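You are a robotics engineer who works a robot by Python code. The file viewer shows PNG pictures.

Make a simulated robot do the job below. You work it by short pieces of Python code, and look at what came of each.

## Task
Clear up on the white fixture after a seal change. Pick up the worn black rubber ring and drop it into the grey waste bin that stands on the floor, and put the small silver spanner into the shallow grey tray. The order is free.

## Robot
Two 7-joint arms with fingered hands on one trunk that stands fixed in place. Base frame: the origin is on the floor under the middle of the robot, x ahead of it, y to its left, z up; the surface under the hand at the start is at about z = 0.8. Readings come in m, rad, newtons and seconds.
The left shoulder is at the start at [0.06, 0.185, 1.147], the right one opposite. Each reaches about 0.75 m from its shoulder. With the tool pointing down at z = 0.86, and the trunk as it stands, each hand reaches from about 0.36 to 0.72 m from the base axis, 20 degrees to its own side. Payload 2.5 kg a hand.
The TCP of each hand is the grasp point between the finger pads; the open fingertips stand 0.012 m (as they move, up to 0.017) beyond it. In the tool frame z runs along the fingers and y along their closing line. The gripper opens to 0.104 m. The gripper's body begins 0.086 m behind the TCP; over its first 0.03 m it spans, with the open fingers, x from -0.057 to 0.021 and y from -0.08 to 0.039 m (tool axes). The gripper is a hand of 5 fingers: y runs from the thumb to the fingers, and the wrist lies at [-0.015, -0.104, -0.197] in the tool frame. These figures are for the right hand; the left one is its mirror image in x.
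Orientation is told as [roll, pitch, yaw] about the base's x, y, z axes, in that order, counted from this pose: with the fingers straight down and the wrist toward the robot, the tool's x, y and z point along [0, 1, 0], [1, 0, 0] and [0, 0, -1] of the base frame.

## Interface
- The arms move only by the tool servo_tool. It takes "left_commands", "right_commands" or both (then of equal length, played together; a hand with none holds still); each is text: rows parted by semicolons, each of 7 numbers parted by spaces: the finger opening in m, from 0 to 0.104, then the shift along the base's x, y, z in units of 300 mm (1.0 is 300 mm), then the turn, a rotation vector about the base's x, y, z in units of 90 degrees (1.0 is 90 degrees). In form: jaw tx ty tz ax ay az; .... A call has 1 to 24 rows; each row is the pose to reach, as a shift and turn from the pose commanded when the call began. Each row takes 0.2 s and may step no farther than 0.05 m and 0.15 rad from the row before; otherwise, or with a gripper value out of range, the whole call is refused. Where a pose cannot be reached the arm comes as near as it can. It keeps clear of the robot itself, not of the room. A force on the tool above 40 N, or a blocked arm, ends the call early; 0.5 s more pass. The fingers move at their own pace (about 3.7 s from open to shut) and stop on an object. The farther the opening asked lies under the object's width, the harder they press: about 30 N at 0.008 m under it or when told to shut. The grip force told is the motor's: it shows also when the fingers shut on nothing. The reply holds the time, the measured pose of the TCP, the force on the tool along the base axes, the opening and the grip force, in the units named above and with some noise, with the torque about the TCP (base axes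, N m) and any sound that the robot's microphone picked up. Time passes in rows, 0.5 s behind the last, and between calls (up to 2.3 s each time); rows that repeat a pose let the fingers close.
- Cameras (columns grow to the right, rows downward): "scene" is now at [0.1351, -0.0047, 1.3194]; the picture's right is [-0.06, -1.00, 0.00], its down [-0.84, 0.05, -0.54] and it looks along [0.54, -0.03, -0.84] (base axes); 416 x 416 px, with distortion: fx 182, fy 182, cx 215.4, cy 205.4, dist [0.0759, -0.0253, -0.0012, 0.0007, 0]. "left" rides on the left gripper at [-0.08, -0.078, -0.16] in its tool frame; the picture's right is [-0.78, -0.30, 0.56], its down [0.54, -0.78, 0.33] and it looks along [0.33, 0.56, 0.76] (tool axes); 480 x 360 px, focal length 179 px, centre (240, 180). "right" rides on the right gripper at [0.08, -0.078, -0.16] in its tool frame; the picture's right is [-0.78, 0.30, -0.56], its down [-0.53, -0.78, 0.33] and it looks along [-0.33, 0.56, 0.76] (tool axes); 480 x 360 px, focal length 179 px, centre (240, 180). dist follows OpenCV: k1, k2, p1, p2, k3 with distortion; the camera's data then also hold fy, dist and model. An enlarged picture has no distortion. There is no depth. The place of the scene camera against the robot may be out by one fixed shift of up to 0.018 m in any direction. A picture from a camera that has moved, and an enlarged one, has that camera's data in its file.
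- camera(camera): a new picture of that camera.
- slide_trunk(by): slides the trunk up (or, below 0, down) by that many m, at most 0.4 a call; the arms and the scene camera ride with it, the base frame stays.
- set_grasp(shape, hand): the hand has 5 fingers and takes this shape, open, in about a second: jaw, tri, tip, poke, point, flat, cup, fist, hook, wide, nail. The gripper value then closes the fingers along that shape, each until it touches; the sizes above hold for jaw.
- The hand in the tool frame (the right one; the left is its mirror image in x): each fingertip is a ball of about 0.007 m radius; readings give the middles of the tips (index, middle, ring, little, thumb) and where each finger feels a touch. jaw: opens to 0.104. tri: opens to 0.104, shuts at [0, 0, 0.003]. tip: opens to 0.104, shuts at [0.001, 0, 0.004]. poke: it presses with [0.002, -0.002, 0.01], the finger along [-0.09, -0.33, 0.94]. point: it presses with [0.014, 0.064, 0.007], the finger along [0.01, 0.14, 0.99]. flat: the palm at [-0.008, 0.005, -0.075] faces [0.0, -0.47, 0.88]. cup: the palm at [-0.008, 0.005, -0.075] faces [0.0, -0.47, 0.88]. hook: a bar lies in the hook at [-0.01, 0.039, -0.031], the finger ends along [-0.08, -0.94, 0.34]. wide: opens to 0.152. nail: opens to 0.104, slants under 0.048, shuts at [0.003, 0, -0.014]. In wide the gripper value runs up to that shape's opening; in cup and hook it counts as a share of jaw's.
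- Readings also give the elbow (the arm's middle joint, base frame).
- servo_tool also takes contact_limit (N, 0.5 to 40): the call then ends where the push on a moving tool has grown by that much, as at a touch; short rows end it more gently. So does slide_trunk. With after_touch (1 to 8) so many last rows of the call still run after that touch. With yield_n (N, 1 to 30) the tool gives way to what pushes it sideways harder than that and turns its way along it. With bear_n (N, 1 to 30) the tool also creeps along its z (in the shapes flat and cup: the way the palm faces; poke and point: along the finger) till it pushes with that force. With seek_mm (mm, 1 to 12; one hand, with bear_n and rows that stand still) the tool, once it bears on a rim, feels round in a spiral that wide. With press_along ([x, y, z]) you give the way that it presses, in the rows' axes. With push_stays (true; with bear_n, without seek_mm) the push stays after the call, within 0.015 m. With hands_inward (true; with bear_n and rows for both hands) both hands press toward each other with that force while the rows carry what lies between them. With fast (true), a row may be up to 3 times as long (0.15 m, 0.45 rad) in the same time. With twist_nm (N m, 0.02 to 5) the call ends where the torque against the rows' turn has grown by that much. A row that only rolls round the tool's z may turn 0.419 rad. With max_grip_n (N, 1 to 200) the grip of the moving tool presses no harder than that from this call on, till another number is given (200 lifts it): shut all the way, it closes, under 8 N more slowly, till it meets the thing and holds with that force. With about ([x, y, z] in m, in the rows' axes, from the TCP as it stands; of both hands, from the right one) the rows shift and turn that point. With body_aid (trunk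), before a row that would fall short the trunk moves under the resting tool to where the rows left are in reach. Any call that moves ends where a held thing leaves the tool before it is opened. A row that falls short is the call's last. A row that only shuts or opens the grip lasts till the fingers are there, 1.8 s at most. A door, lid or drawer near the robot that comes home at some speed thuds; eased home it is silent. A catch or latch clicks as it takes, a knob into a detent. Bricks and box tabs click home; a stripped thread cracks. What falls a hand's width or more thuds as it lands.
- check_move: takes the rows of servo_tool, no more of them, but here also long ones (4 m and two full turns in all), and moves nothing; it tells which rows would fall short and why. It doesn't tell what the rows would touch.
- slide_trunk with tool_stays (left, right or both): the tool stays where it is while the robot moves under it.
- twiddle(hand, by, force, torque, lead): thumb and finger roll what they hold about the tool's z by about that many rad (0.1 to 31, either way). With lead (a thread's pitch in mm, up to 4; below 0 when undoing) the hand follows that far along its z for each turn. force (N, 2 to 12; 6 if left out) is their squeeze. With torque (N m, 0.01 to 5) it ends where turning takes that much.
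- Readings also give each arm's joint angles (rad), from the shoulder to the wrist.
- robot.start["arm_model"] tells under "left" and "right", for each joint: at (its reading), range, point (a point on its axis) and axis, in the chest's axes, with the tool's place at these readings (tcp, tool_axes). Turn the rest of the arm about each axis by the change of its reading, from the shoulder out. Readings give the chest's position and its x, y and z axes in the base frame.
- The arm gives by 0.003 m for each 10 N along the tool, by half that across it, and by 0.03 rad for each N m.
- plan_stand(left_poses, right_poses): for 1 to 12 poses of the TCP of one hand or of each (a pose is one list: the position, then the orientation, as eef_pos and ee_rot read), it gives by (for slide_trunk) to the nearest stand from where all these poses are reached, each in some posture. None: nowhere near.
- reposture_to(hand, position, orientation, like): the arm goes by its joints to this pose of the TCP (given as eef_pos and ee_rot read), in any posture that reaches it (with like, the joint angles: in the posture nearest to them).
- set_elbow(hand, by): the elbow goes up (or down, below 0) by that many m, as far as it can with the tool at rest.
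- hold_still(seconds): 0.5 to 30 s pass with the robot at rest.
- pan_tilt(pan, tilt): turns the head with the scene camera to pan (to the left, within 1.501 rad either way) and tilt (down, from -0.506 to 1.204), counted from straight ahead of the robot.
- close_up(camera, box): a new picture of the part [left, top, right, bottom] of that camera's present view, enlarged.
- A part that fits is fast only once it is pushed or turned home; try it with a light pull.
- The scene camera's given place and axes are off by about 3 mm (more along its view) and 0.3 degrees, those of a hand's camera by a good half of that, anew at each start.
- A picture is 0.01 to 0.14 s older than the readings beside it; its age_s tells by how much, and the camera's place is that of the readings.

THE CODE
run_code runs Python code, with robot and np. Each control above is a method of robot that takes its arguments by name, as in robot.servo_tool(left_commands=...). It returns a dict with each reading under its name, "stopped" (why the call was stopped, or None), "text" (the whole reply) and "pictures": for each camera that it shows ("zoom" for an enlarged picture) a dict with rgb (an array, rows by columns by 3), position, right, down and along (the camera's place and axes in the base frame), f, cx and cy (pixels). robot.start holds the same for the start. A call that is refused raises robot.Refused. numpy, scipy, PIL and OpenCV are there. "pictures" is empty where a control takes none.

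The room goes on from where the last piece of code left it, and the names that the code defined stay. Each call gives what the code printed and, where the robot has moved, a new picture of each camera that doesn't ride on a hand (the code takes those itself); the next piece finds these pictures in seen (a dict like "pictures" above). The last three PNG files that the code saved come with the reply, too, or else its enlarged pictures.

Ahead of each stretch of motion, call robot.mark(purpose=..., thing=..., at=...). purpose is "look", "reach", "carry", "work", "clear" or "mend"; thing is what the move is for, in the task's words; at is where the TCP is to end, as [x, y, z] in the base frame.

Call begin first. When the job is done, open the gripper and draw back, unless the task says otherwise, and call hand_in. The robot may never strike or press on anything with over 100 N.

Request:
begin()

```text
The code runs in /workdir/runs/start0.
clock: 0.0
left_eef_pos: [0.4752, 0.2068, 1.1114]
left_ee_rot: [0.001, 0.003, 0.001]
left_ft_force: [-0.1, 0.5, -0.3]
left_wrist_torque: [0.01, -0.01, 0.01]
left_gripper_width: 0.1039
left_gripper_force: 0.1
left_shape: jaw
left_fingertips: [[-0.0064, 0.0576, 0.0031], [0.0111, 0.0585, 0.0036], [0.0278, 0.0597, -0.0006], [0.0435, 0.0575, -0.0188], [-0.0004, -0.0588, 0.0024]]
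left_joint angles: [1.41, 0.792, -0.682, 1.845, 1.093, -1.916, 0.717]
left_elbow: [0.2576, 0.3675, 1.1294]
right_eef_pos: [0.4957, -0.1992, 1.0693]
right_ee_rot: [-0.001, 0.001, -0.002]
right_ft_force: [-0.9, -0.5, 1.4]
right_wrist_torque: [-0.02, 0.01, 0.02]
right_gripper_width: 0.104
right_gripper_force: 0.1
right_shape: jaw
right_fingertips: [[0.0067, 0.0583, 0.0028], [-0.0111, 0.0595, 0.0043], [-0.0277, 0.0588, 0.0003], [-0.0432, 0.0568, -0.0185], [-0.0004, -0.0595, 0.0018]]
right_joint angles: [1.281, 0.763, -0.684, 1.843, 0.984, -1.833, 0.703]
right_elbow: [0.2593, -0.3597, 1.1046]
trunk travel left (down, up): [-0.702, 0.148]
chest position: [0.0042, -0.0001, 1.1469]
chest axes: [[1.0, -0.0004, -0.0041], [0.0004, 1.0, 0.0], [0.0041, 0.0, 1.0]]
head pan, tilt: [-0.059, 0.993]
at 0 s; pictures: scene
```

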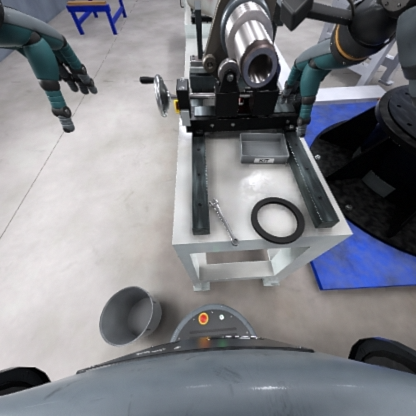

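```python
import numpy as np, cv2
from PIL import Image
print(robot.start.keys())
for k,v in robot.start.items():
    if k!='pictures': print(k, v)
p=robot.start['pictures']
for k,v in p.items():
    print(k,{a:(b if a!='rgb' else b.shape) for a,b in v.items()})
r=robot.close_up(camera='scene',box=[165,110,365,310])
z=r['pictures']['zoom']
print({a:(b if a!='rgb' else b.shape) for a,b in z.items()})
z1=z
Image.fromarray(z['rgb']).save('z1.png')
r=robot.close_up(camera='scene',box=[80,250,240,410])
z2=r['pictures']['zoom']
Image.fromarray(z2['rgb']).save('z2.png')
```

```text
dict_keys(['stopped', 'text', 'clock', 'left_eef_pos', 'left_ee_rot', 'left_ft_force', 'left_wrist_torque', 'left_gripper_width', 'left_gripper_force', 'left_shape', 'left_fingertips', 'left_joint angles', 'left_elbow', 'right_eef_pos', 'right_ee_rot', 'right_ft_force', 'right_wrist_torque', 'right_gripper_width', 'right_gripper_force', 'right_shape', 'right_fingertips', 'right_joint angles', 'right_elbow', 'trunk travel left (down, up)', 'chest position', 'chest axes', 'head pan, tilt', 'pictures', 'arm_model'])
stopped None
text clock: 0.0
left_eef_pos: [0.4752, 0.2068, 1.1114]
left_ee_rot: [0.001, 0.003, 0.001]
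left_ft_force: [-0.1, 0.5, -0.3]
left_wrist_torque: [0.01, -0.01, 0.01]
left_gripper_width: 0.1039
left_gripper_force: 0.1
left_shape: jaw
left_fingertips: [[-0.0064, 0.0576, 0.0031], [0.0111, 0.0585, 0.0036], [0.0278, 0.0597, -0.0006], [0.0435, 0.0575, -0.0188], [-0.0004, -0.0588, 0.0024]]
left_joint angles: [1.41, 0.792, -0.682, 1.845, 1.093, -1.916, 0.717]
left_elbow: [0.2576, 0.3675, 1.1294]
right_eef_pos: [0.4957, -0.1992, 1.0693]
right_ee_rot: [-0.001, 0.001, -0.002]
right_ft_force: [-0.9, -0.5, 1.4]
right_wrist_torque: [-0.02, 0.01, 0.02]
right_gripper_width: 0.104
right_gripper_force: 0.1
right_shape: jaw
right_fingertips: [[0.0067, 0.0583, 0.0028], [-0.0111, 0.0595, 0.0043], [-0.0277, 0.0588, 0.0003], [-0.0432, 0.0568, -0.0185], [-0.0004, -0.0595, 0.0018]]
right_joint angles: [1.281, 0.763, -0.684, 1.843, 0.984, -1.833, 0.703]
right_elbow: [0.2593, -0.3597, 1.1046]
trunk travel left (down, up): [-0.702, 0.148]
chest position: [0.0042, -0.0001, 1.1469]
chest axes: [[1.0, -0.0004, -0.0041], [0.0004, 1.0, 0.0], [0.0041, 0.0, 1.0]]
head pan, tilt: [-0.059, 0.993]
clock 0.0
left_eef_pos [0.4752, 0.2068, 1.1114]
left_ee_rot [0.001, 0.003, 0.001]
left_ft_force [-0.1, 0.5, -0.3]
left_wrist_torque [0.01, -0.01, 0.01]
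left_gripper_width 0.1039
left_gripper_force 0.1
left_shape jaw
left_fingertips [[-0.0064, 0.0576, 0.0031], [0.0111, 0.0585, 0.0036], [0.0278, 0.0597, -0.0006], [0.0435, 0.0575, -0.0188], [-0.0004, -0.0588, 0.0024]]
left_joint angles [1.41, 0.792, -0.682, 1.845, 1.093, -1.916, 0.717]
left_elbow [0.2576, 0.3675, 1.1294]
right_eef_pos [0.4957, -0.1992, 1.0693]
right_ee_rot [-0.001, 0.001, -0.002]
right_ft_force [-0.9, -0.5, 1.4]
right_wrist_torque [-0.02, 0.01, 0.02]
right_gripper_width 0.104
right_gripper_force 0.1
right_shape jaw
right_fingertips [[0.0067, 0.0583, 0.0028], [-0.0111, 0.0595, 0.0043], [-0.0277, 0.0588, 0.0003], [-0.0432, 0.0568, -0.0185], [-0.0004, -0.0595, 0.0018]]
right_joint angles [1.281, 0.763, -0.684, 1.843, 0.984, -1.833, 0.703]
right_elbow [0.2593, -0.3597, 1.1046]
trunk travel left (down, up) [-0.702, 0.148]
chest position [0.0042, -0.0001, 1.1469]
chest axes [[1.0, -0.0004, -0.0041], [0.0004, 1.0, 0.0], [0.0041, 0.0, 1.0]]
head pan, tilt [-0.059, 0.993]
arm_model {'left': {'at': [1.40935, 0.79238, -0.6826, 1.84516, 1.09258, -1.91724, 0.71803], 'range': [[-1.15192, 2.96706], [-0.40143, 2.56563], [-2.56563, 2.56563], [0.03491, 2.51327], [-2.86234, 2.86234], [-2.00713, 2.00713], [-3.00197, 3.00197]], 'point': [[0.0553, 0.1247, 0.0002], [0.0553, 0.1849, 0.0002], [0.1115, 0.2426, -0.0087], [0.2539, 0.3683, -0.0156], [0.2993, 0.3291, 0.0432], [0.3611, 0.2218, 0.1645], [0.3945, 0.2218, 0.1208]], 'axis': [[0.0, -1.0, 0.0], [0.1567, 0.0, 0.9877], [-0.6934, -0.7121, 0.11], [0.4469, -0.5448, -0.7096], [-0.3562, 0.6192, -0.6998], [-0.5229, -0.7527, -0.3999], [-0.6075, -0.0001, 0.7943]], 'slides': [False, False, False, False, False, False, False], 'tcp': [0.4669, 0.2068, -0.032], 'tool_axes': [[0.0004, 1.0, 0.0004], [1.0, -0.0004, 0.0071], [0.0071, 0.0004, -1.0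]]}, 'right': {'at': [1.28037, 0.76201, -0.68365, 1.84237, 0.98506, -1.83242, 0.70389], 'range': [[-1.15192, 2.96706], [-0.40143, 2.56563], [-2.56563, 2.56563], [0.03491, 2.51327], [-2.86234, 2.86234], [-2.00713, 2.00713], [-3.00197, 3.00197]], 'point': [[0.0553, -0.1249, 0.0002], [0.0553, -0.1851, 0.0002], [0.1115, -0.241, -0.0164], [0.2554, -0.3623, -0.0426], [0.3072, -0.3222, 0.0101], [0.3814, -0.2137, 0.1232], [0.4148, -0.2137, 0.0795]], 'axis': [[0.0, -1.0, 0.0], [-0.2825, 0.0, -0.9593], [0.6939, -0.6904, -0.2044], [-0.335, -0.5609, 0.7571], [0.4279, 0.6253, 0.6526], [0.5143, -0.7622, 0.3931], [0.6073, 0.0, -0.7945]], 'slides': [False, False, False, False, False, False, False], 'tcp': [0.4871, -0.1987, -0.0733], 'tool_axes': [[-0.0002, 1.0, -0.0001], [1.0, 0.0002, 0.0069], [0.0069, -0.0001, -1.0]]}}
scene {'position': array([ 0.1351, -0.0047,  1.3194]), 'right': array([-5.940e-02, -9.982e-01,  3.000e-04]), 'down': array([-0.8388,  0.0497, -0.5422]), 'along': array([ 0.5413, -0.0324, -0.8402]), 'f': 182.0, 'cx': 215.4, 'cy': 205.4, 'fy': 182.0, 'dist': array([ 0.0759, -0.0253, -0.0012,  0.0007,  0.    ]), 'model': 'radial', 'age_s': 0.032, 'rgb': (416, 416, 3)}
right {'position': array([ 0.4177, -0.1205,  1.2304]), 'right': array([ 0.2961, -0.7766,  0.5562]), 'down': array([-0.7781, -0.5338, -0.3311]), 'along': array([ 0.554 , -0.3348, -0.7623]), 'f': 178.9, 'cx': 240.0, 'cy': 180.0, 'age_s': 0.039, 'rgb': (360, 480, 3)}
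left {'position': array([0.3987, 0.1274, 1.2708]), 'right': array([-0.2968, -0.7756, -0.5571]), 'down': array([-0.7762,  0.5357, -0.3325]), 'along': array([ 0.5563,  0.3338, -0.761 ]), 'f': 178.9, 'cx': 240.0, 'cy': 180.0, 'age_s': 0.048, 'rgb': (360, 480, 3)}
{'position': array([ 0.1351, -0.0047,  1.3194]), 'right': array([-5.940e-02, -9.982e-01,  3.000e-04]), 'down': array([-0.8388,  0.0497, -0.5422]), 'along': array([ 0.5413, -0.0324, -0.8402]), 'f': 387.4, 'cx': 108.1, 'cy': 198.2, 'age_s': 0.032, 'rgb': (416, 416, 3)}
at 0 s; pictures: z1.png, z2.png
```

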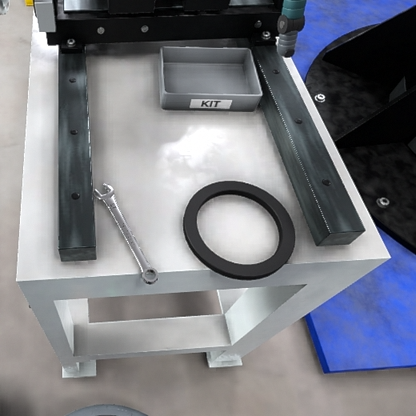

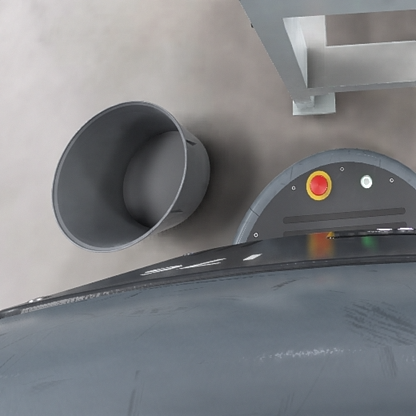

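```python
R0=robot.camera(camera='right')['pictures']['right']
L0=robot.camera(camera='left')['pictures']['left']
S0=robot.camera(camera='scene')['pictures']['scene']
def sv(p,n,s=2):
    im=Image.fromarray(p['rgb']); im=im.resize((int(im.width*s),int(im.height*s)),Image.LANCZOS); im.save(n)
sv(R0,'r.png');sv(L0,'l.png');sv(S0,'s.png',2.4)
```

```text
at 0 s; pictures: r.png, l.png, s.png
```

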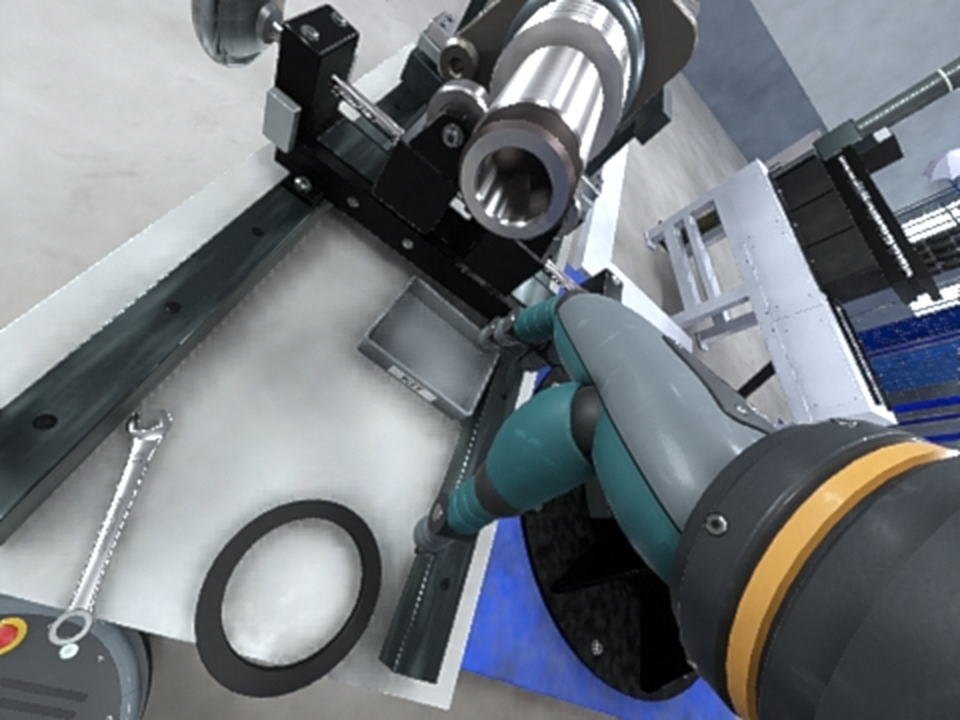

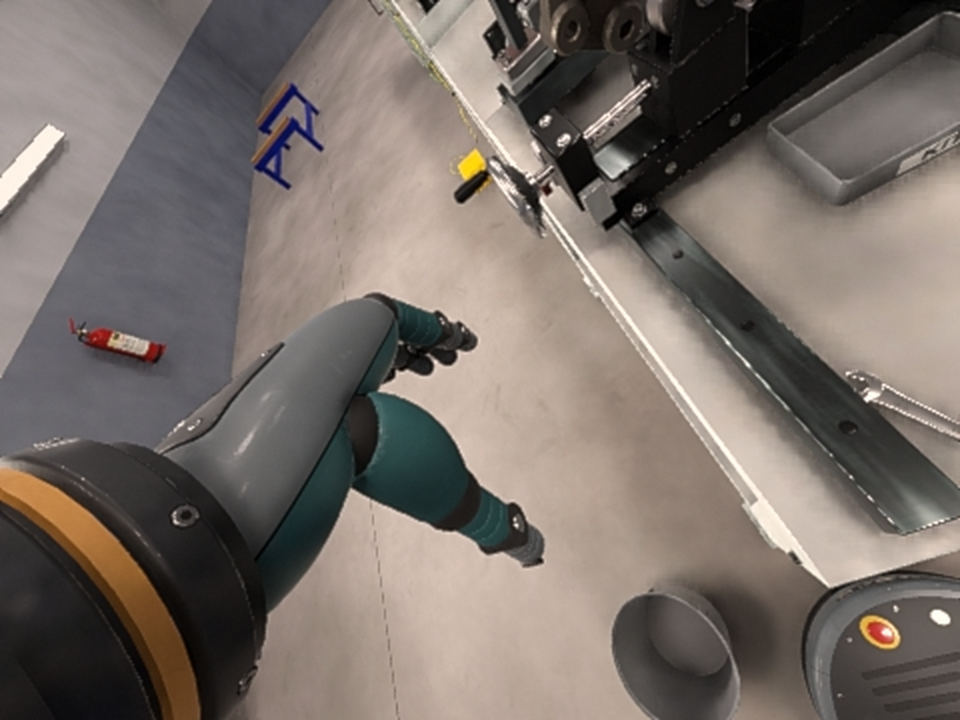

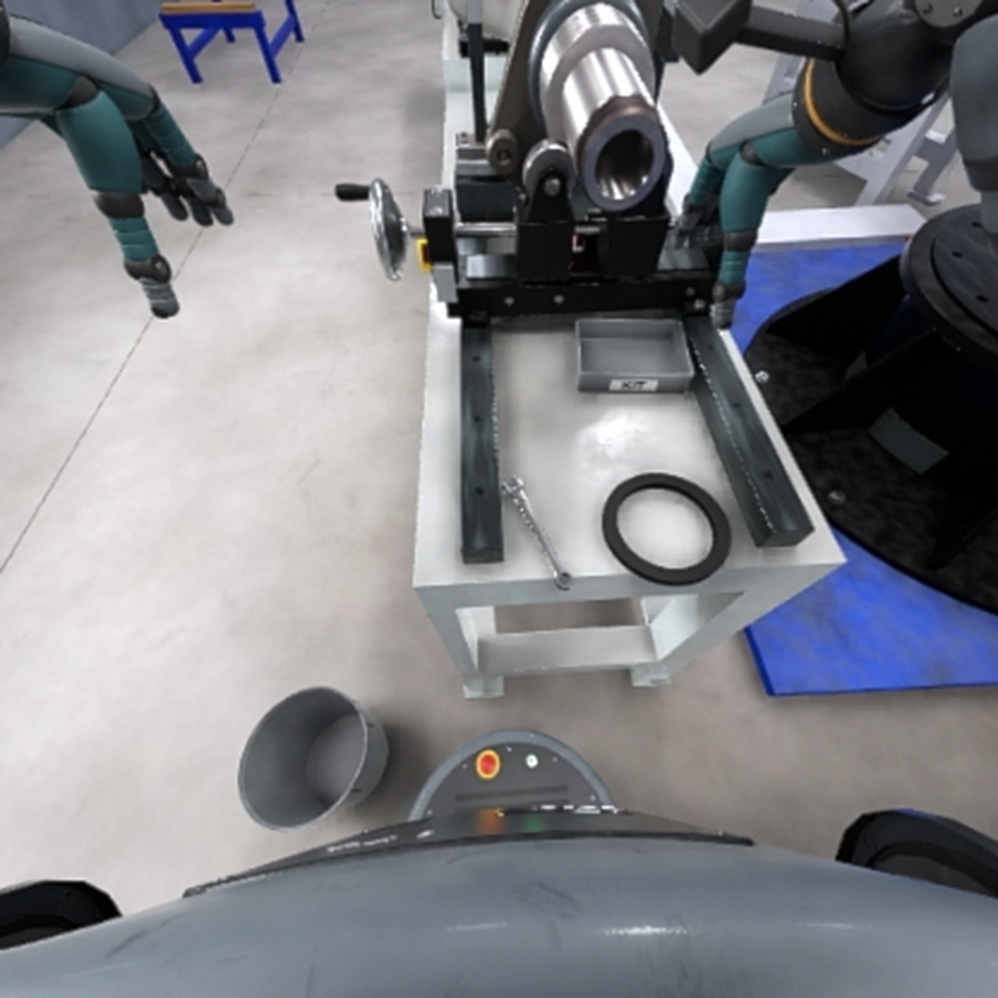

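```python
def zoom(cam,box,n=None,s=2):
    z=robot.close_up(camera=cam,box=box)['pictures']['zoom']
    if n: sv(z,n,s)
    return z
def ray(p,u,v):
    f=p['f'];fy=p.get('fy',f)
    x=(u-p['cx'])/f;y=(v-p['cy'])/fy
    if p.get('dist') is not None and np.any(p['dist']):
        K=np.array([[f,0,p['cx']],[0,fy,p['cy']],[0,0,1]])
        x,y=cv2.undistortPoints(np.array([[[u,v]]],float),K,np.array(p['dist']))[0,0]
    d=x*np.array(p['right'])+y*np.array(p['down'])+np.array(p['along'])
    return np.array(p['position']),d/np.linalg.norm(d)
def onz(p,u,v,z):
    o,d=ray(p,u,v);return o+d*(z-o[2])/d[2]
def tri(*obs):
    A=np.zeros((3,3));b=np.zeros(3);rs=[]
    for p,u,v in obs:
        o,d=ray(p,u,v);M=np.eye(3)-np.outer(d,d);A+=M;b+=M@o;rs.append((o,M))
    X=np.linalg.solve(A,b)
    return X,[float(np.linalg.norm(M@(X-o))) for o,M in rs]
def proj(p,X):
    X=np.atleast_2d(X)-np.array(p['position'])
    c=np.stack([X@np.array(p['right']),X@np.array(p['down']),X@np.array(p['along'])],1)
    f=p['f'];fy=p.get('fy',f)
    K=np.array([[f,0,p['cx']],[0,fy,p['cy']],[0,0,1]])
    d=np.array(p['dist']) if p.get('dist') is not None else np.zeros(5)
    return cv2.projectPoints(c,np.zeros(3),np.zeros(3),K,d)[0][:,0]
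np.set_printoptions(precision=4,suppress=True)
ZS_sp=zoom('scene',[190,188,258,256],'a.png')
ZR_sp=zoom('right',[0,195,180,330],'b.png')
ZL_sp=zoom('left',[340,170,480,300],'c.png')
for z in (ZS_sp,ZR_sp,ZL_sp): print({a:(b if a!='rgb' else b.shape) for a,b in z.items()})
```

```text
{'position': array([ 0.1351, -0.0047,  1.3194]), 'right': array([-0.0594, -0.9982,  0.0003]), 'down': array([-0.8388,  0.0497, -0.5422]), 'along': array([ 0.5413, -0.0324, -0.8402]), 'f': 1117.4, 'cx': 155.5, 'cy': 106.8, 'age_s': 0.032, 'rgb': (416, 416, 3)}
{'position': array([ 0.4177, -0.1205,  1.2304]), 'right': array([ 0.2961, -0.7766,  0.5562]), 'down': array([-0.7781, -0.5338, -0.3311]), 'along': array([ 0.554 , -0.3348, -0.7623]), 'f': 477.2, 'cx': 640.0, 'cy': -40.0, 'age_s': 0.039, 'rgb': (360, 480, 3)}
{'position': array([0.3987, 0.1274, 1.2708]), 'right': array([-0.2968, -0.7756, -0.5571]), 'down': array([-0.7762,  0.5357, -0.3325]), 'along': array([ 0.5563,  0.3338, -0.761 ]), 'f': 495.5, 'cx': -184.6, 'cy': 27.7, 'age_s': 0.048, 'rgb': (360, 480, 3)}
at 0 s; pictures: a.png, b.png, c.png
```

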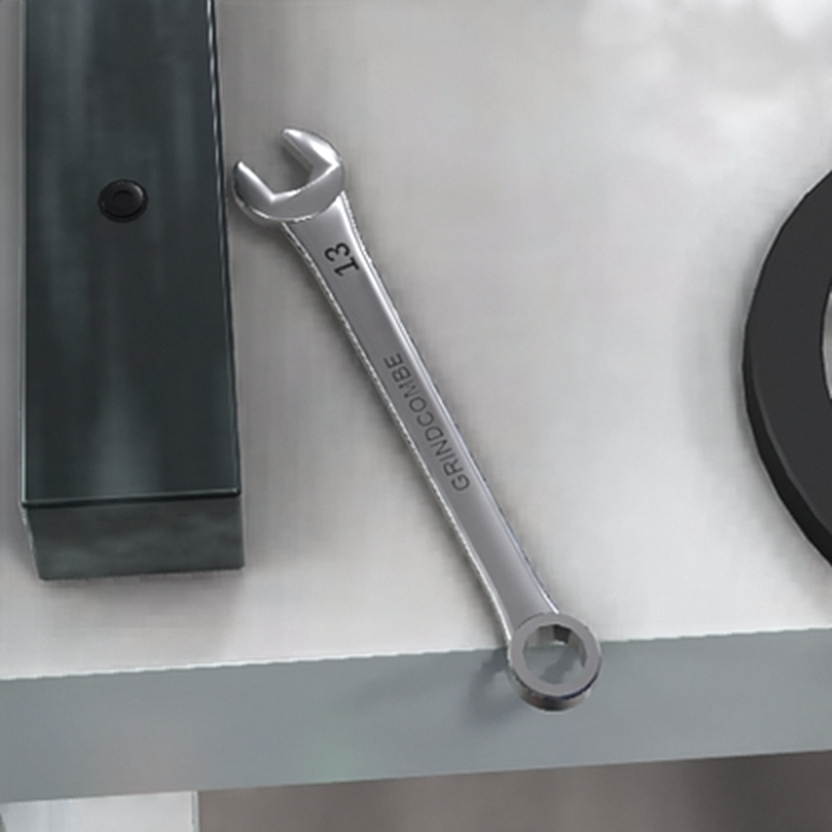

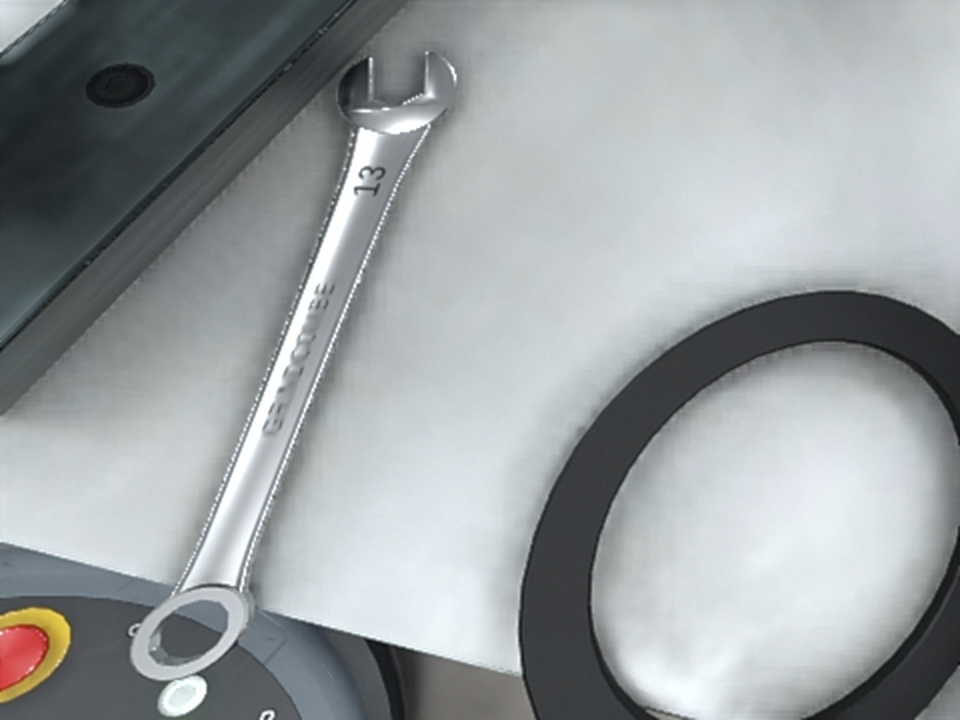

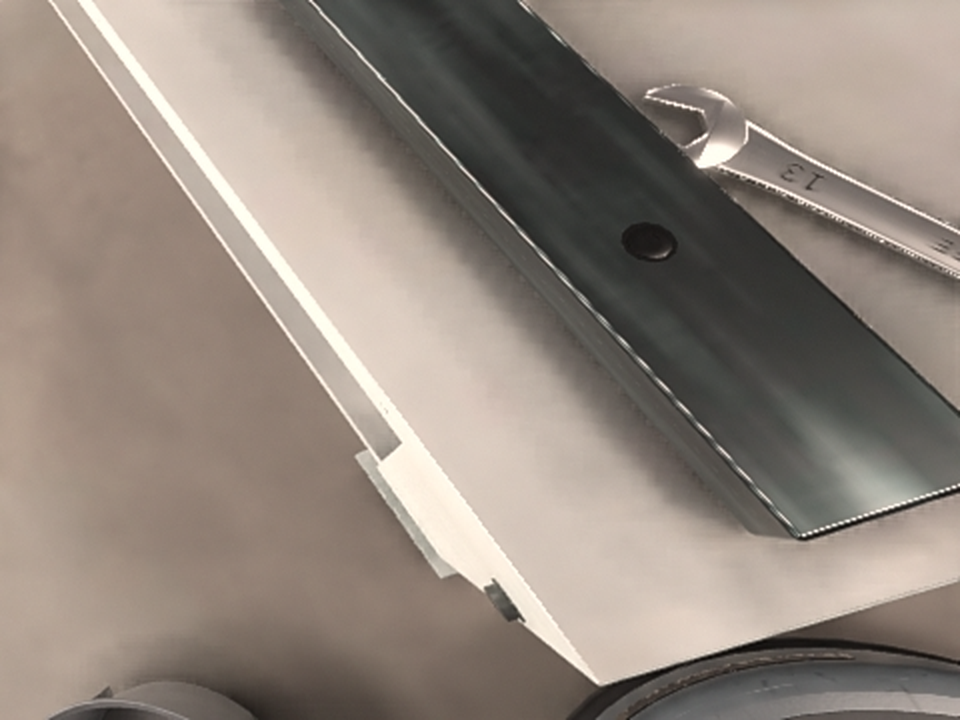

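```python
def T(*obs): 
    X,e=tri(*[(p,u/2,v/2) for p,u,v in obs]); return X,np.round(e,4)
print('bolt RL',T((ZR_sp,120,84),(ZL_sp,650,241)))
print('bolt SR',T((ZR_sp,120,84),(ZS_sp,122,199)))
print('bolt SL',T((ZL_sp,650,241),(ZS_sp,122,199)))
print('13 RL',T((ZR_sp,369,181),(ZL_sp,799,178)))
print('13 SR',T((ZR_sp,369,181),(ZS_sp,341,260)))
print('13 SL',T((ZL_sp,799,178),(ZS_sp,341,260)))
print('tip RL',T((ZR_sp,429,52),(ZL_sp,645,95)))
print('tip SR',T((ZR_sp,429,52),(ZS_sp,285,131)))
print('ringend SR',T((ZR_sp,190,633),(ZS_sp,554,655)))
print('railcorner SL',T((ZL_sp,802,537),(ZS_sp,23,502)))
ZS_ring=zoom('scene',[240,185,315,260],'a.png')
ZR_ring=zoom('right',[80,240,240,360],'b.png')
ZS_tray=zoom('scene',[225,105,305,185],'c.png')
```

```text
bolt RL (array([0.4325, 0.0149, 0.8387]), array([0.0011, 0.0011]))
bolt SR (array([0.4361, 0.0169, 0.8557]), array([0.008, 0.008]))
bolt SL (array([0.4291, 0.0233, 0.8731]), array([0.0006, 0.0006]))
13 RL (array([ 0.4352, -0.0392,  0.7981]), array([0.0008, 0.0008]))
13 SR (array([ 0.4377, -0.037 ,  0.8213]), array([0.0069, 0.0069]))
13 SL (array([ 0.4327, -0.0287,  0.8329]), array([0.0019, 0.0019]))
tip RL (array([ 0.4773, -0.0266,  0.7987]), array([0.0008, 0.0008]))
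tip SR (array([ 0.4778, -0.0249,  0.8229]), array([0.0074, 0.0074]))
ringend SR (array([ 0.3281, -0.078 ,  0.82  ]), array([0.0045, 0.0045]))
railcorner SL (array([0.3545, 0.0457, 0.867 ]), array([0.0007, 0.0007]))
at 0 s; pictures: a.png, b.png, c.png
```

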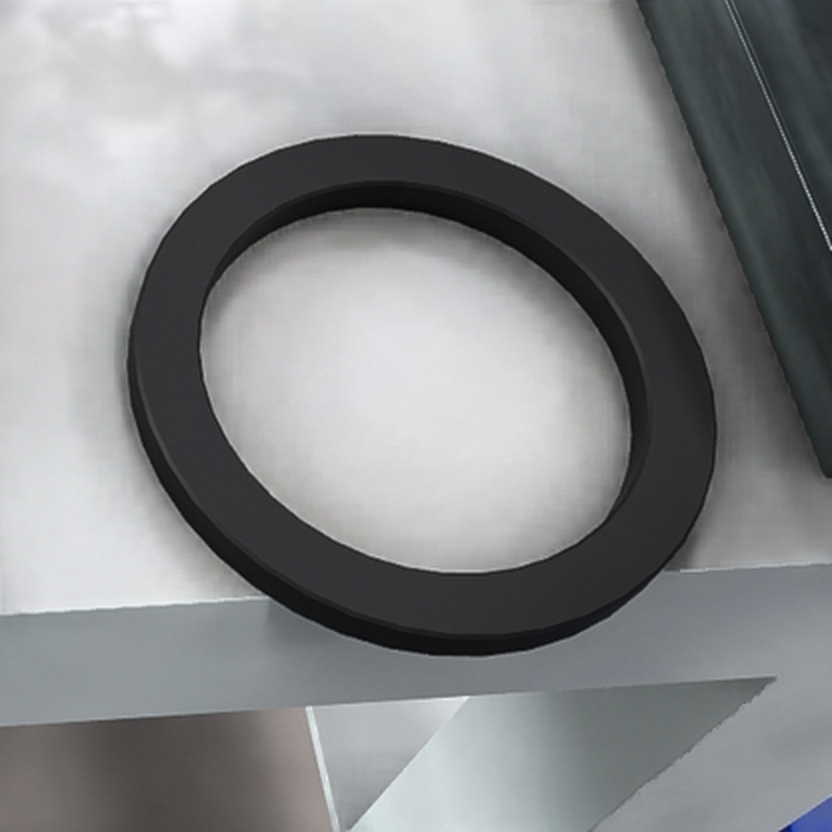

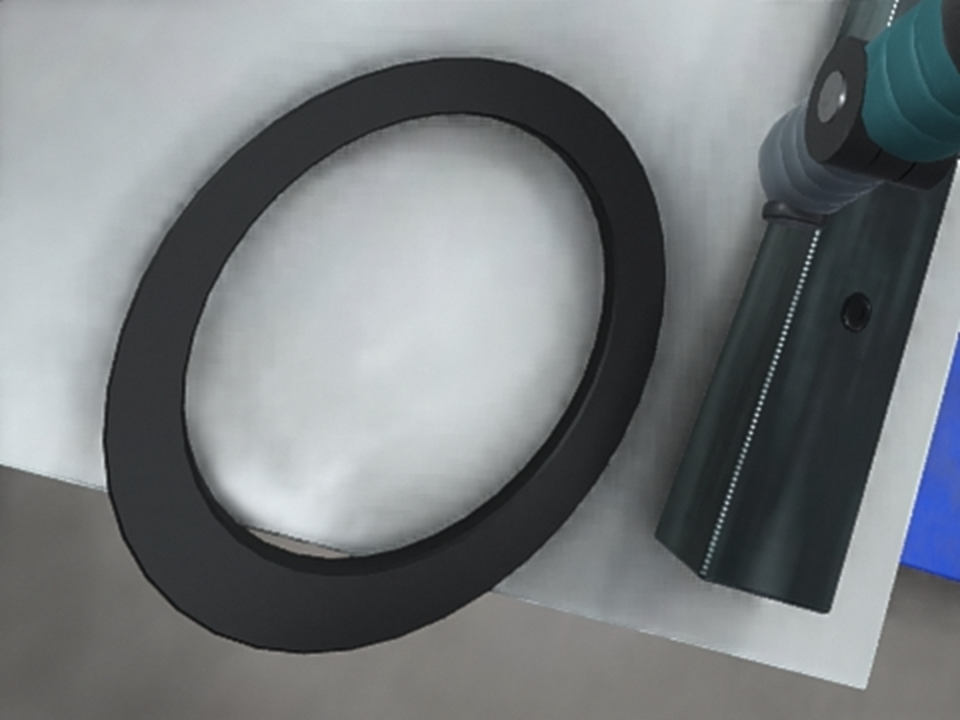

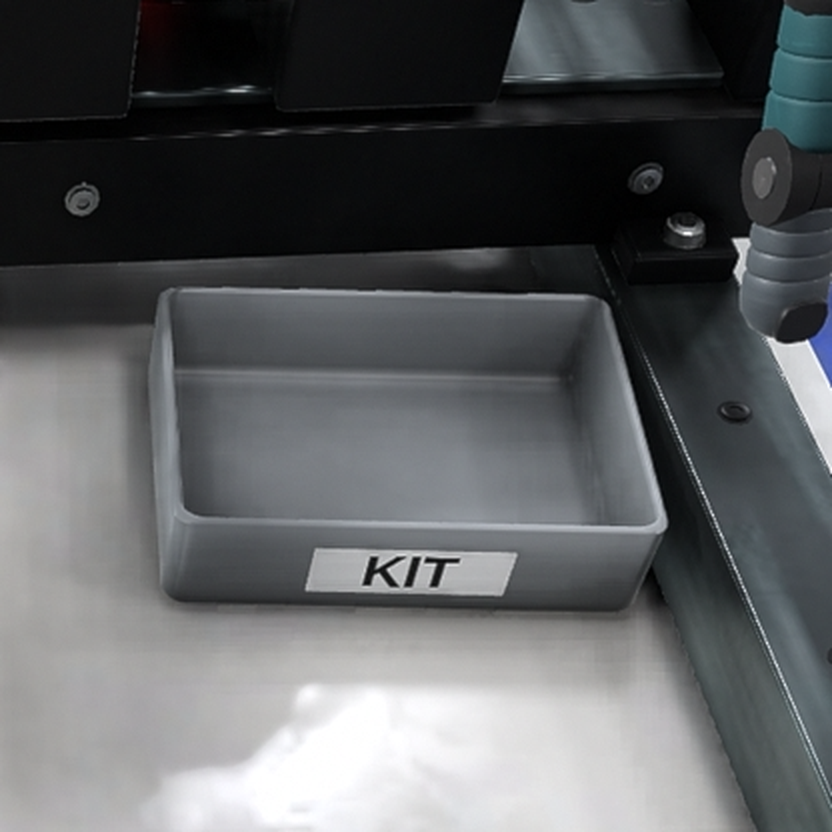

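```python
ZR_tray=zoom('right',[150,110,290,215],'a.png')
ZL_tray=zoom('left',[320,0,480,120],'b.png')
ZR_shaft=zoom('right',[170,0,350,135],'c.png')
```

```text
at 0 s; pictures: a.png, b.png, c.png
```

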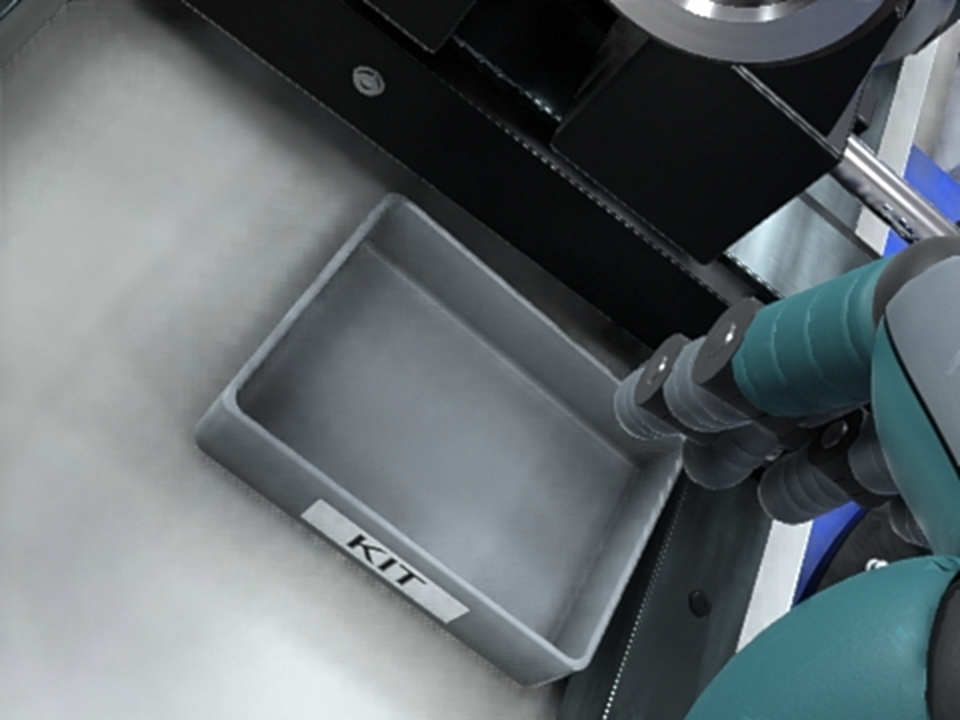

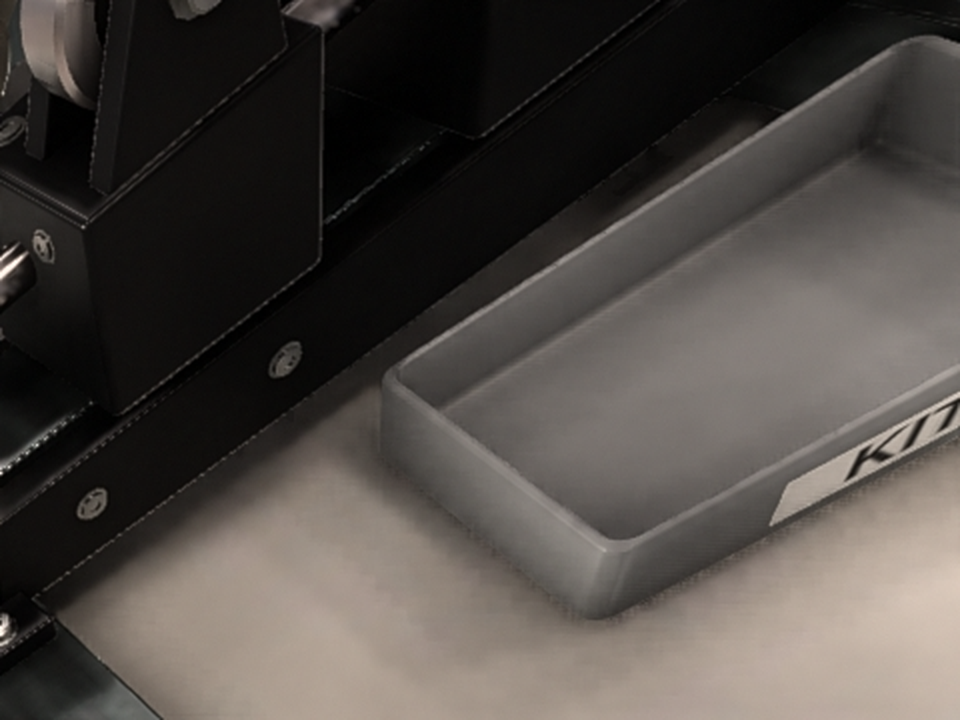

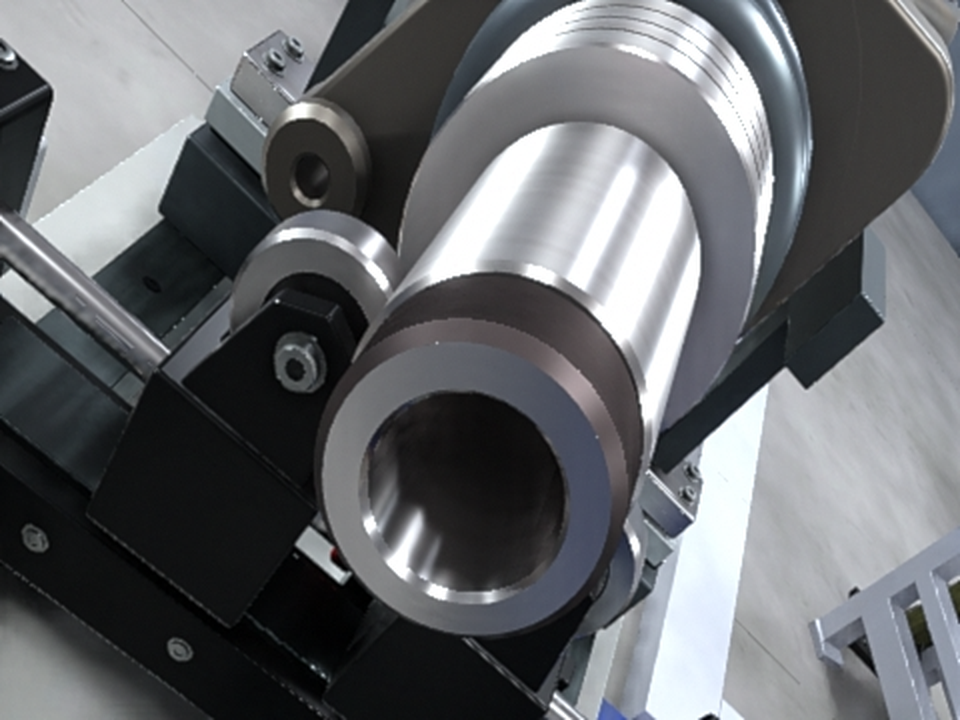

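```python
ZS_shaft=zoom('scene',[190,10,310,130],'a.png')
ZS_bin=zoom('scene',[90,275,170,355],'b.png')
ZL_bin=zoom('left',[285,270,405,360],'c.png')
```

```text
at 0 s; pictures: a.png, b.png, c.png
```

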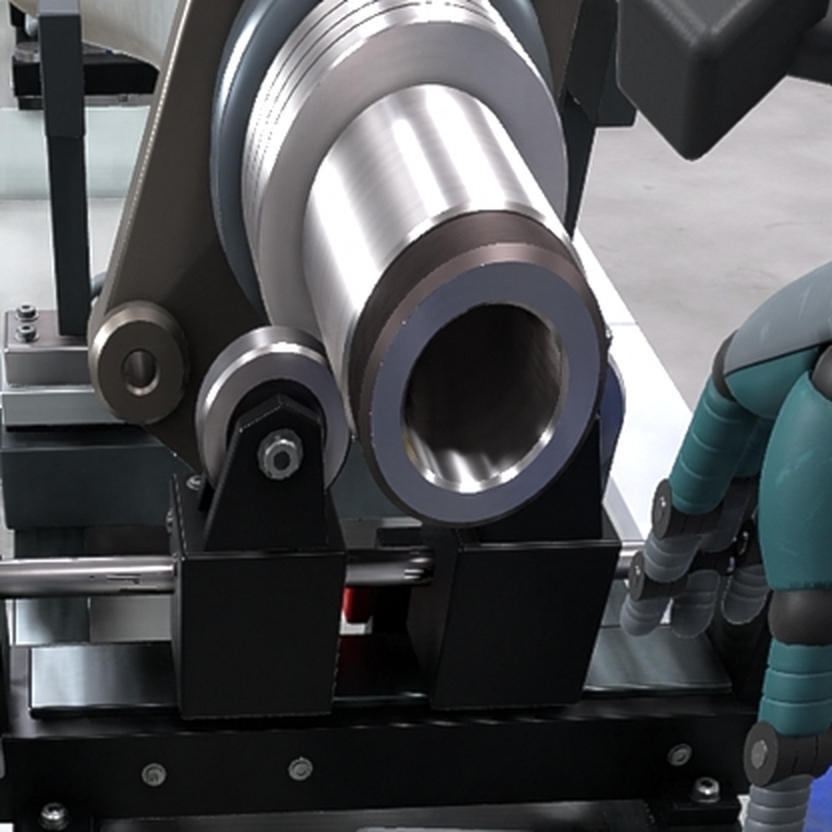

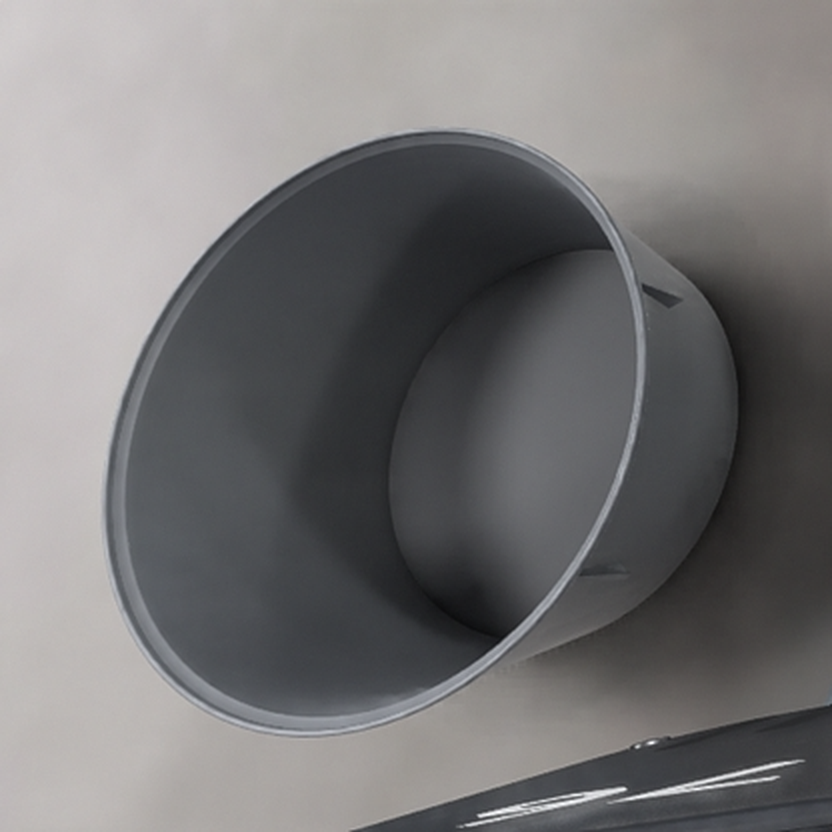

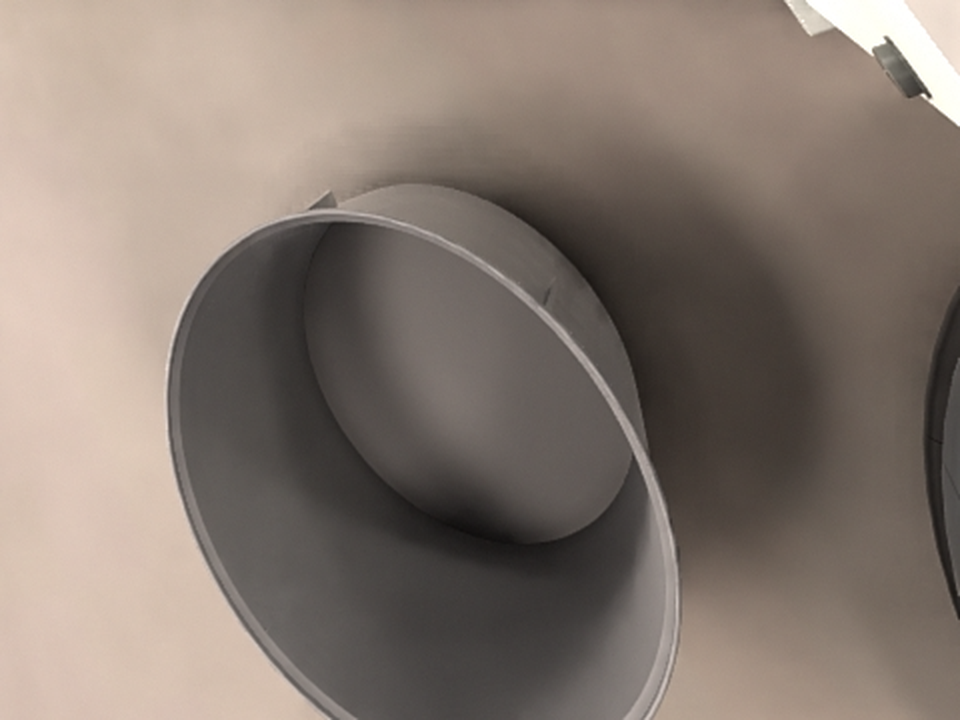

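```python
from scipy.optimize import least_squares
pts={
'bolt':[(ZS_sp,122,199),(ZR_sp,120,84),(ZL_sp,650,241)],
'13':[(ZS_sp,341,260),(ZR_sp,369,181),(ZL_sp,799,178)],
'tip':[(ZS_sp,285,131),(ZR_sp,429,52),(ZL_sp,645,95)],
'screw':[(ZS_tray,82,199),(ZR_tray,368,80),(ZL_tray,285,359)],
'screw2':[(ZS_shaft,153,774),(ZR_shaft,35,538),(ZL_tray,92,503)],
'labelBL':[(ZS_tray,305,591),(ZR_tray,301,517),(ZL_tray,769,526)],
'labelTL':[(ZS_tray,316,548),(ZR_tray,320,499),(ZL_tray,786,485)],
'trayNL':[(ZS_tray,183,518),(ZR_tray,228,398),(ZL_tray,617,547)],
'trayFL':[(ZS_tray,170,291),(ZR_tray,394,197),(ZL_tray,391,374)],
'trayFR':[(ZS_tray,603,298),(ZL_tray,920,37)],
'trayNR':[(ZS_tray,661,527),(ZR_tray,580,667)],
'ringend':[(ZS_sp,554,655),(ZR_sp,190,633)],
'railc':[(ZS_sp,23,502),(ZL_sp,802,537)],
'shaft':[(ZS_shaft,484,394),(ZR_shaft,465,492)],
'nut':[(ZS_shaft,281,457),(ZR_shaft,297,367)],
'blockcorner':[(ZS_shaft,332,713),(ZR_shaft,230,627),(ZL_tray,320,262)],
}
def shifted(p,s):
    q=dict(p);q['position']=np.array(p['position'])+s;return q
def res(s):
    out=[]
    for k,o in pts.items():
        if k=='shaft':continue
        o2=[(shifted(o[0][0],s),o[0][1]/2,o[0][2]/2)]+[(p,u/2,v/2) for p,u,v in o[1:]]
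        X,e=tri(*o2)
        for p,u,v in o2:
            oo,d=ray(p,u,v); out+=list((np.eye(3)-np.outer(d,d))@(X-oo))
    return np.array(out)
sol=least_squares(res,np.zeros(3));SH=sol.x;print(SH,np.abs(sol.fun).max())
P={}
for k,o in pts.items():
    X,e=T((shifted(o[0][0],SH),o[0][1],o[0][2]),*o[1:]);P[k]=X;print(k,X,e)
def circfit(obs,z=None):
    def f(x):
        zz=x[3] if z is None else z
        return np.array([np.linalg.norm(onz(p,u/2,v/2,zz)[:2]-x[:2])-x[2] for p,u,v in obs])
    z0=z if z is not None else 0.4
    c=np.array([onz(p,u/2,v/2,z0) for p,u,v in obs]).mean(0)
    s=least_squares(f,[c[0],c[1],0.1]+([z0] if z is None else []));return s.x,np.abs(s.fun).max()
SB=shifted(ZS_bin,SH);SR=shifted(ZS_ring,SH)
rim=[(SB,u,v) for u,v in [(440,129),(103,505),(320,736),(645,350),(586,560),(618,230),(200,248),(160,665)]]+[(ZL_bin,u,v) for u,v in [(335,210),(166,400),(681,590),(550,312),(240,620),(640,445),(215,265)]]
print('rim',circfit(rim))
bot=[(SB,u,v) for u,v in [(389,480),(600,249),(500,638),(430,345),(420,580)]]+[(ZL_bin,u,v) for u,v in [(304,310),(530,544),(400,490),(620,490),(325,230)]]
print('bot',circfit(bot))
ro=[(SR,u,v) for u,v in [(375,134),(716,425),(134,345),(470,633),(600,222),(200,200)]]+[(ZR_ring,u,v) for u,v in [(460,58),(665,280),(105,440),(310,653),(200,188),(560,530)]]
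print('ring outer',circfit(ro))
ri=[(SR,u,v) for u,v in [(380,182),(650,420),(201,340),(460,574)]]+[(ZR_ring,u,v) for u,v in [(450,113),(183,410),(615,270),(335,575)]]
print('ring inner',circfit(ri))
rb=[(SR,u,v) for u,v in [(375,208),(632,440),(560,290),(260,238),(470,656)][:4]]+[(ZR_ring,u,v) for u,v in [(604,270),(335,559),(520,475)]]
print('ring inner bottom',circfit(rb))
```

```text
[-0.0066 -0.0098 -0.022 ] 0.0015691298463868337
bolt [0.4324 0.0146 0.8374] [0.0008 0.0015 0.0009]
13 [ 0.4352 -0.0398  0.798 ] [0.0011 0.001  0.0009]
tip [ 0.4773 -0.0272  0.7982] [0.0011 0.0011 0.0008]
screw [ 0.7712 -0.1212  0.8682] [0.001  0.0008 0.0006]
screw2 [ 0.7728 -0.0406  0.8669] [0.0016 0.001  0.0008]
labelBL [ 0.6286 -0.1901  0.8055] [0.0005 0.0004 0.0001]
labelTL [ 0.6289 -0.19    0.8251] [0.0002 0.0001 0.0003]
trayNL [ 0.6381 -0.1436  0.8342] [0.0007 0.0009 0.0006]
trayFL [ 0.7591 -0.1555  0.8361] [0.0004 0.0008 0.0006]
trayFR [ 0.7407 -0.3164  0.8395] [0.0001 0.0001]
trayNR [ 0.62   -0.3064  0.8369] [0.0003 0.0003]
ringend [ 0.322  -0.0818  0.802 ] [0.0014 0.0014]
railc [0.3517 0.0381 0.8356] [0.0006 0.0006]
shaft [ 0.6779 -0.1609  1.0824] [0.0007 0.0007]
nut [ 0.7698 -0.0994  1.0225] [0.001 0.001]
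blockcorner [ 0.7711 -0.1347  0.9   ] [0.0003 0.0002 0.0001]
rim (array([0.2055, 0.4115, 0.122 , 0.2475]), np.float64(0.002092589325597763))
bot (array([ 0.2063,  0.4123,  0.0983, -0.0252]), np.float64(0.0015691953316829543))
ring outer (array([ 0.3868, -0.2175,  0.078 ,  0.8083]), np.float64(0.0019393351834394168))
ring inner (array([ 0.3866, -0.2179,  0.0608,  0.809 ]), np.float64(0.0012326658576822733))
ring inner bottom (array([ 0.3866, -0.2179,  0.0606,  0.7952]), np.float64(0.0010668581753210324))
at 0 s; pictures: none, as the robot has not moved
```

```python
ZR_tray6=zoom('right',[168,135,268,210],'a.png')
ZS_tray6=zoom('scene',[232,115,298,181],'b.png')
ZR_head=zoom('right',[35,190,115,250],'c.png')
```

```text
at 0 s; pictures: a.png, b.png, c.png
```

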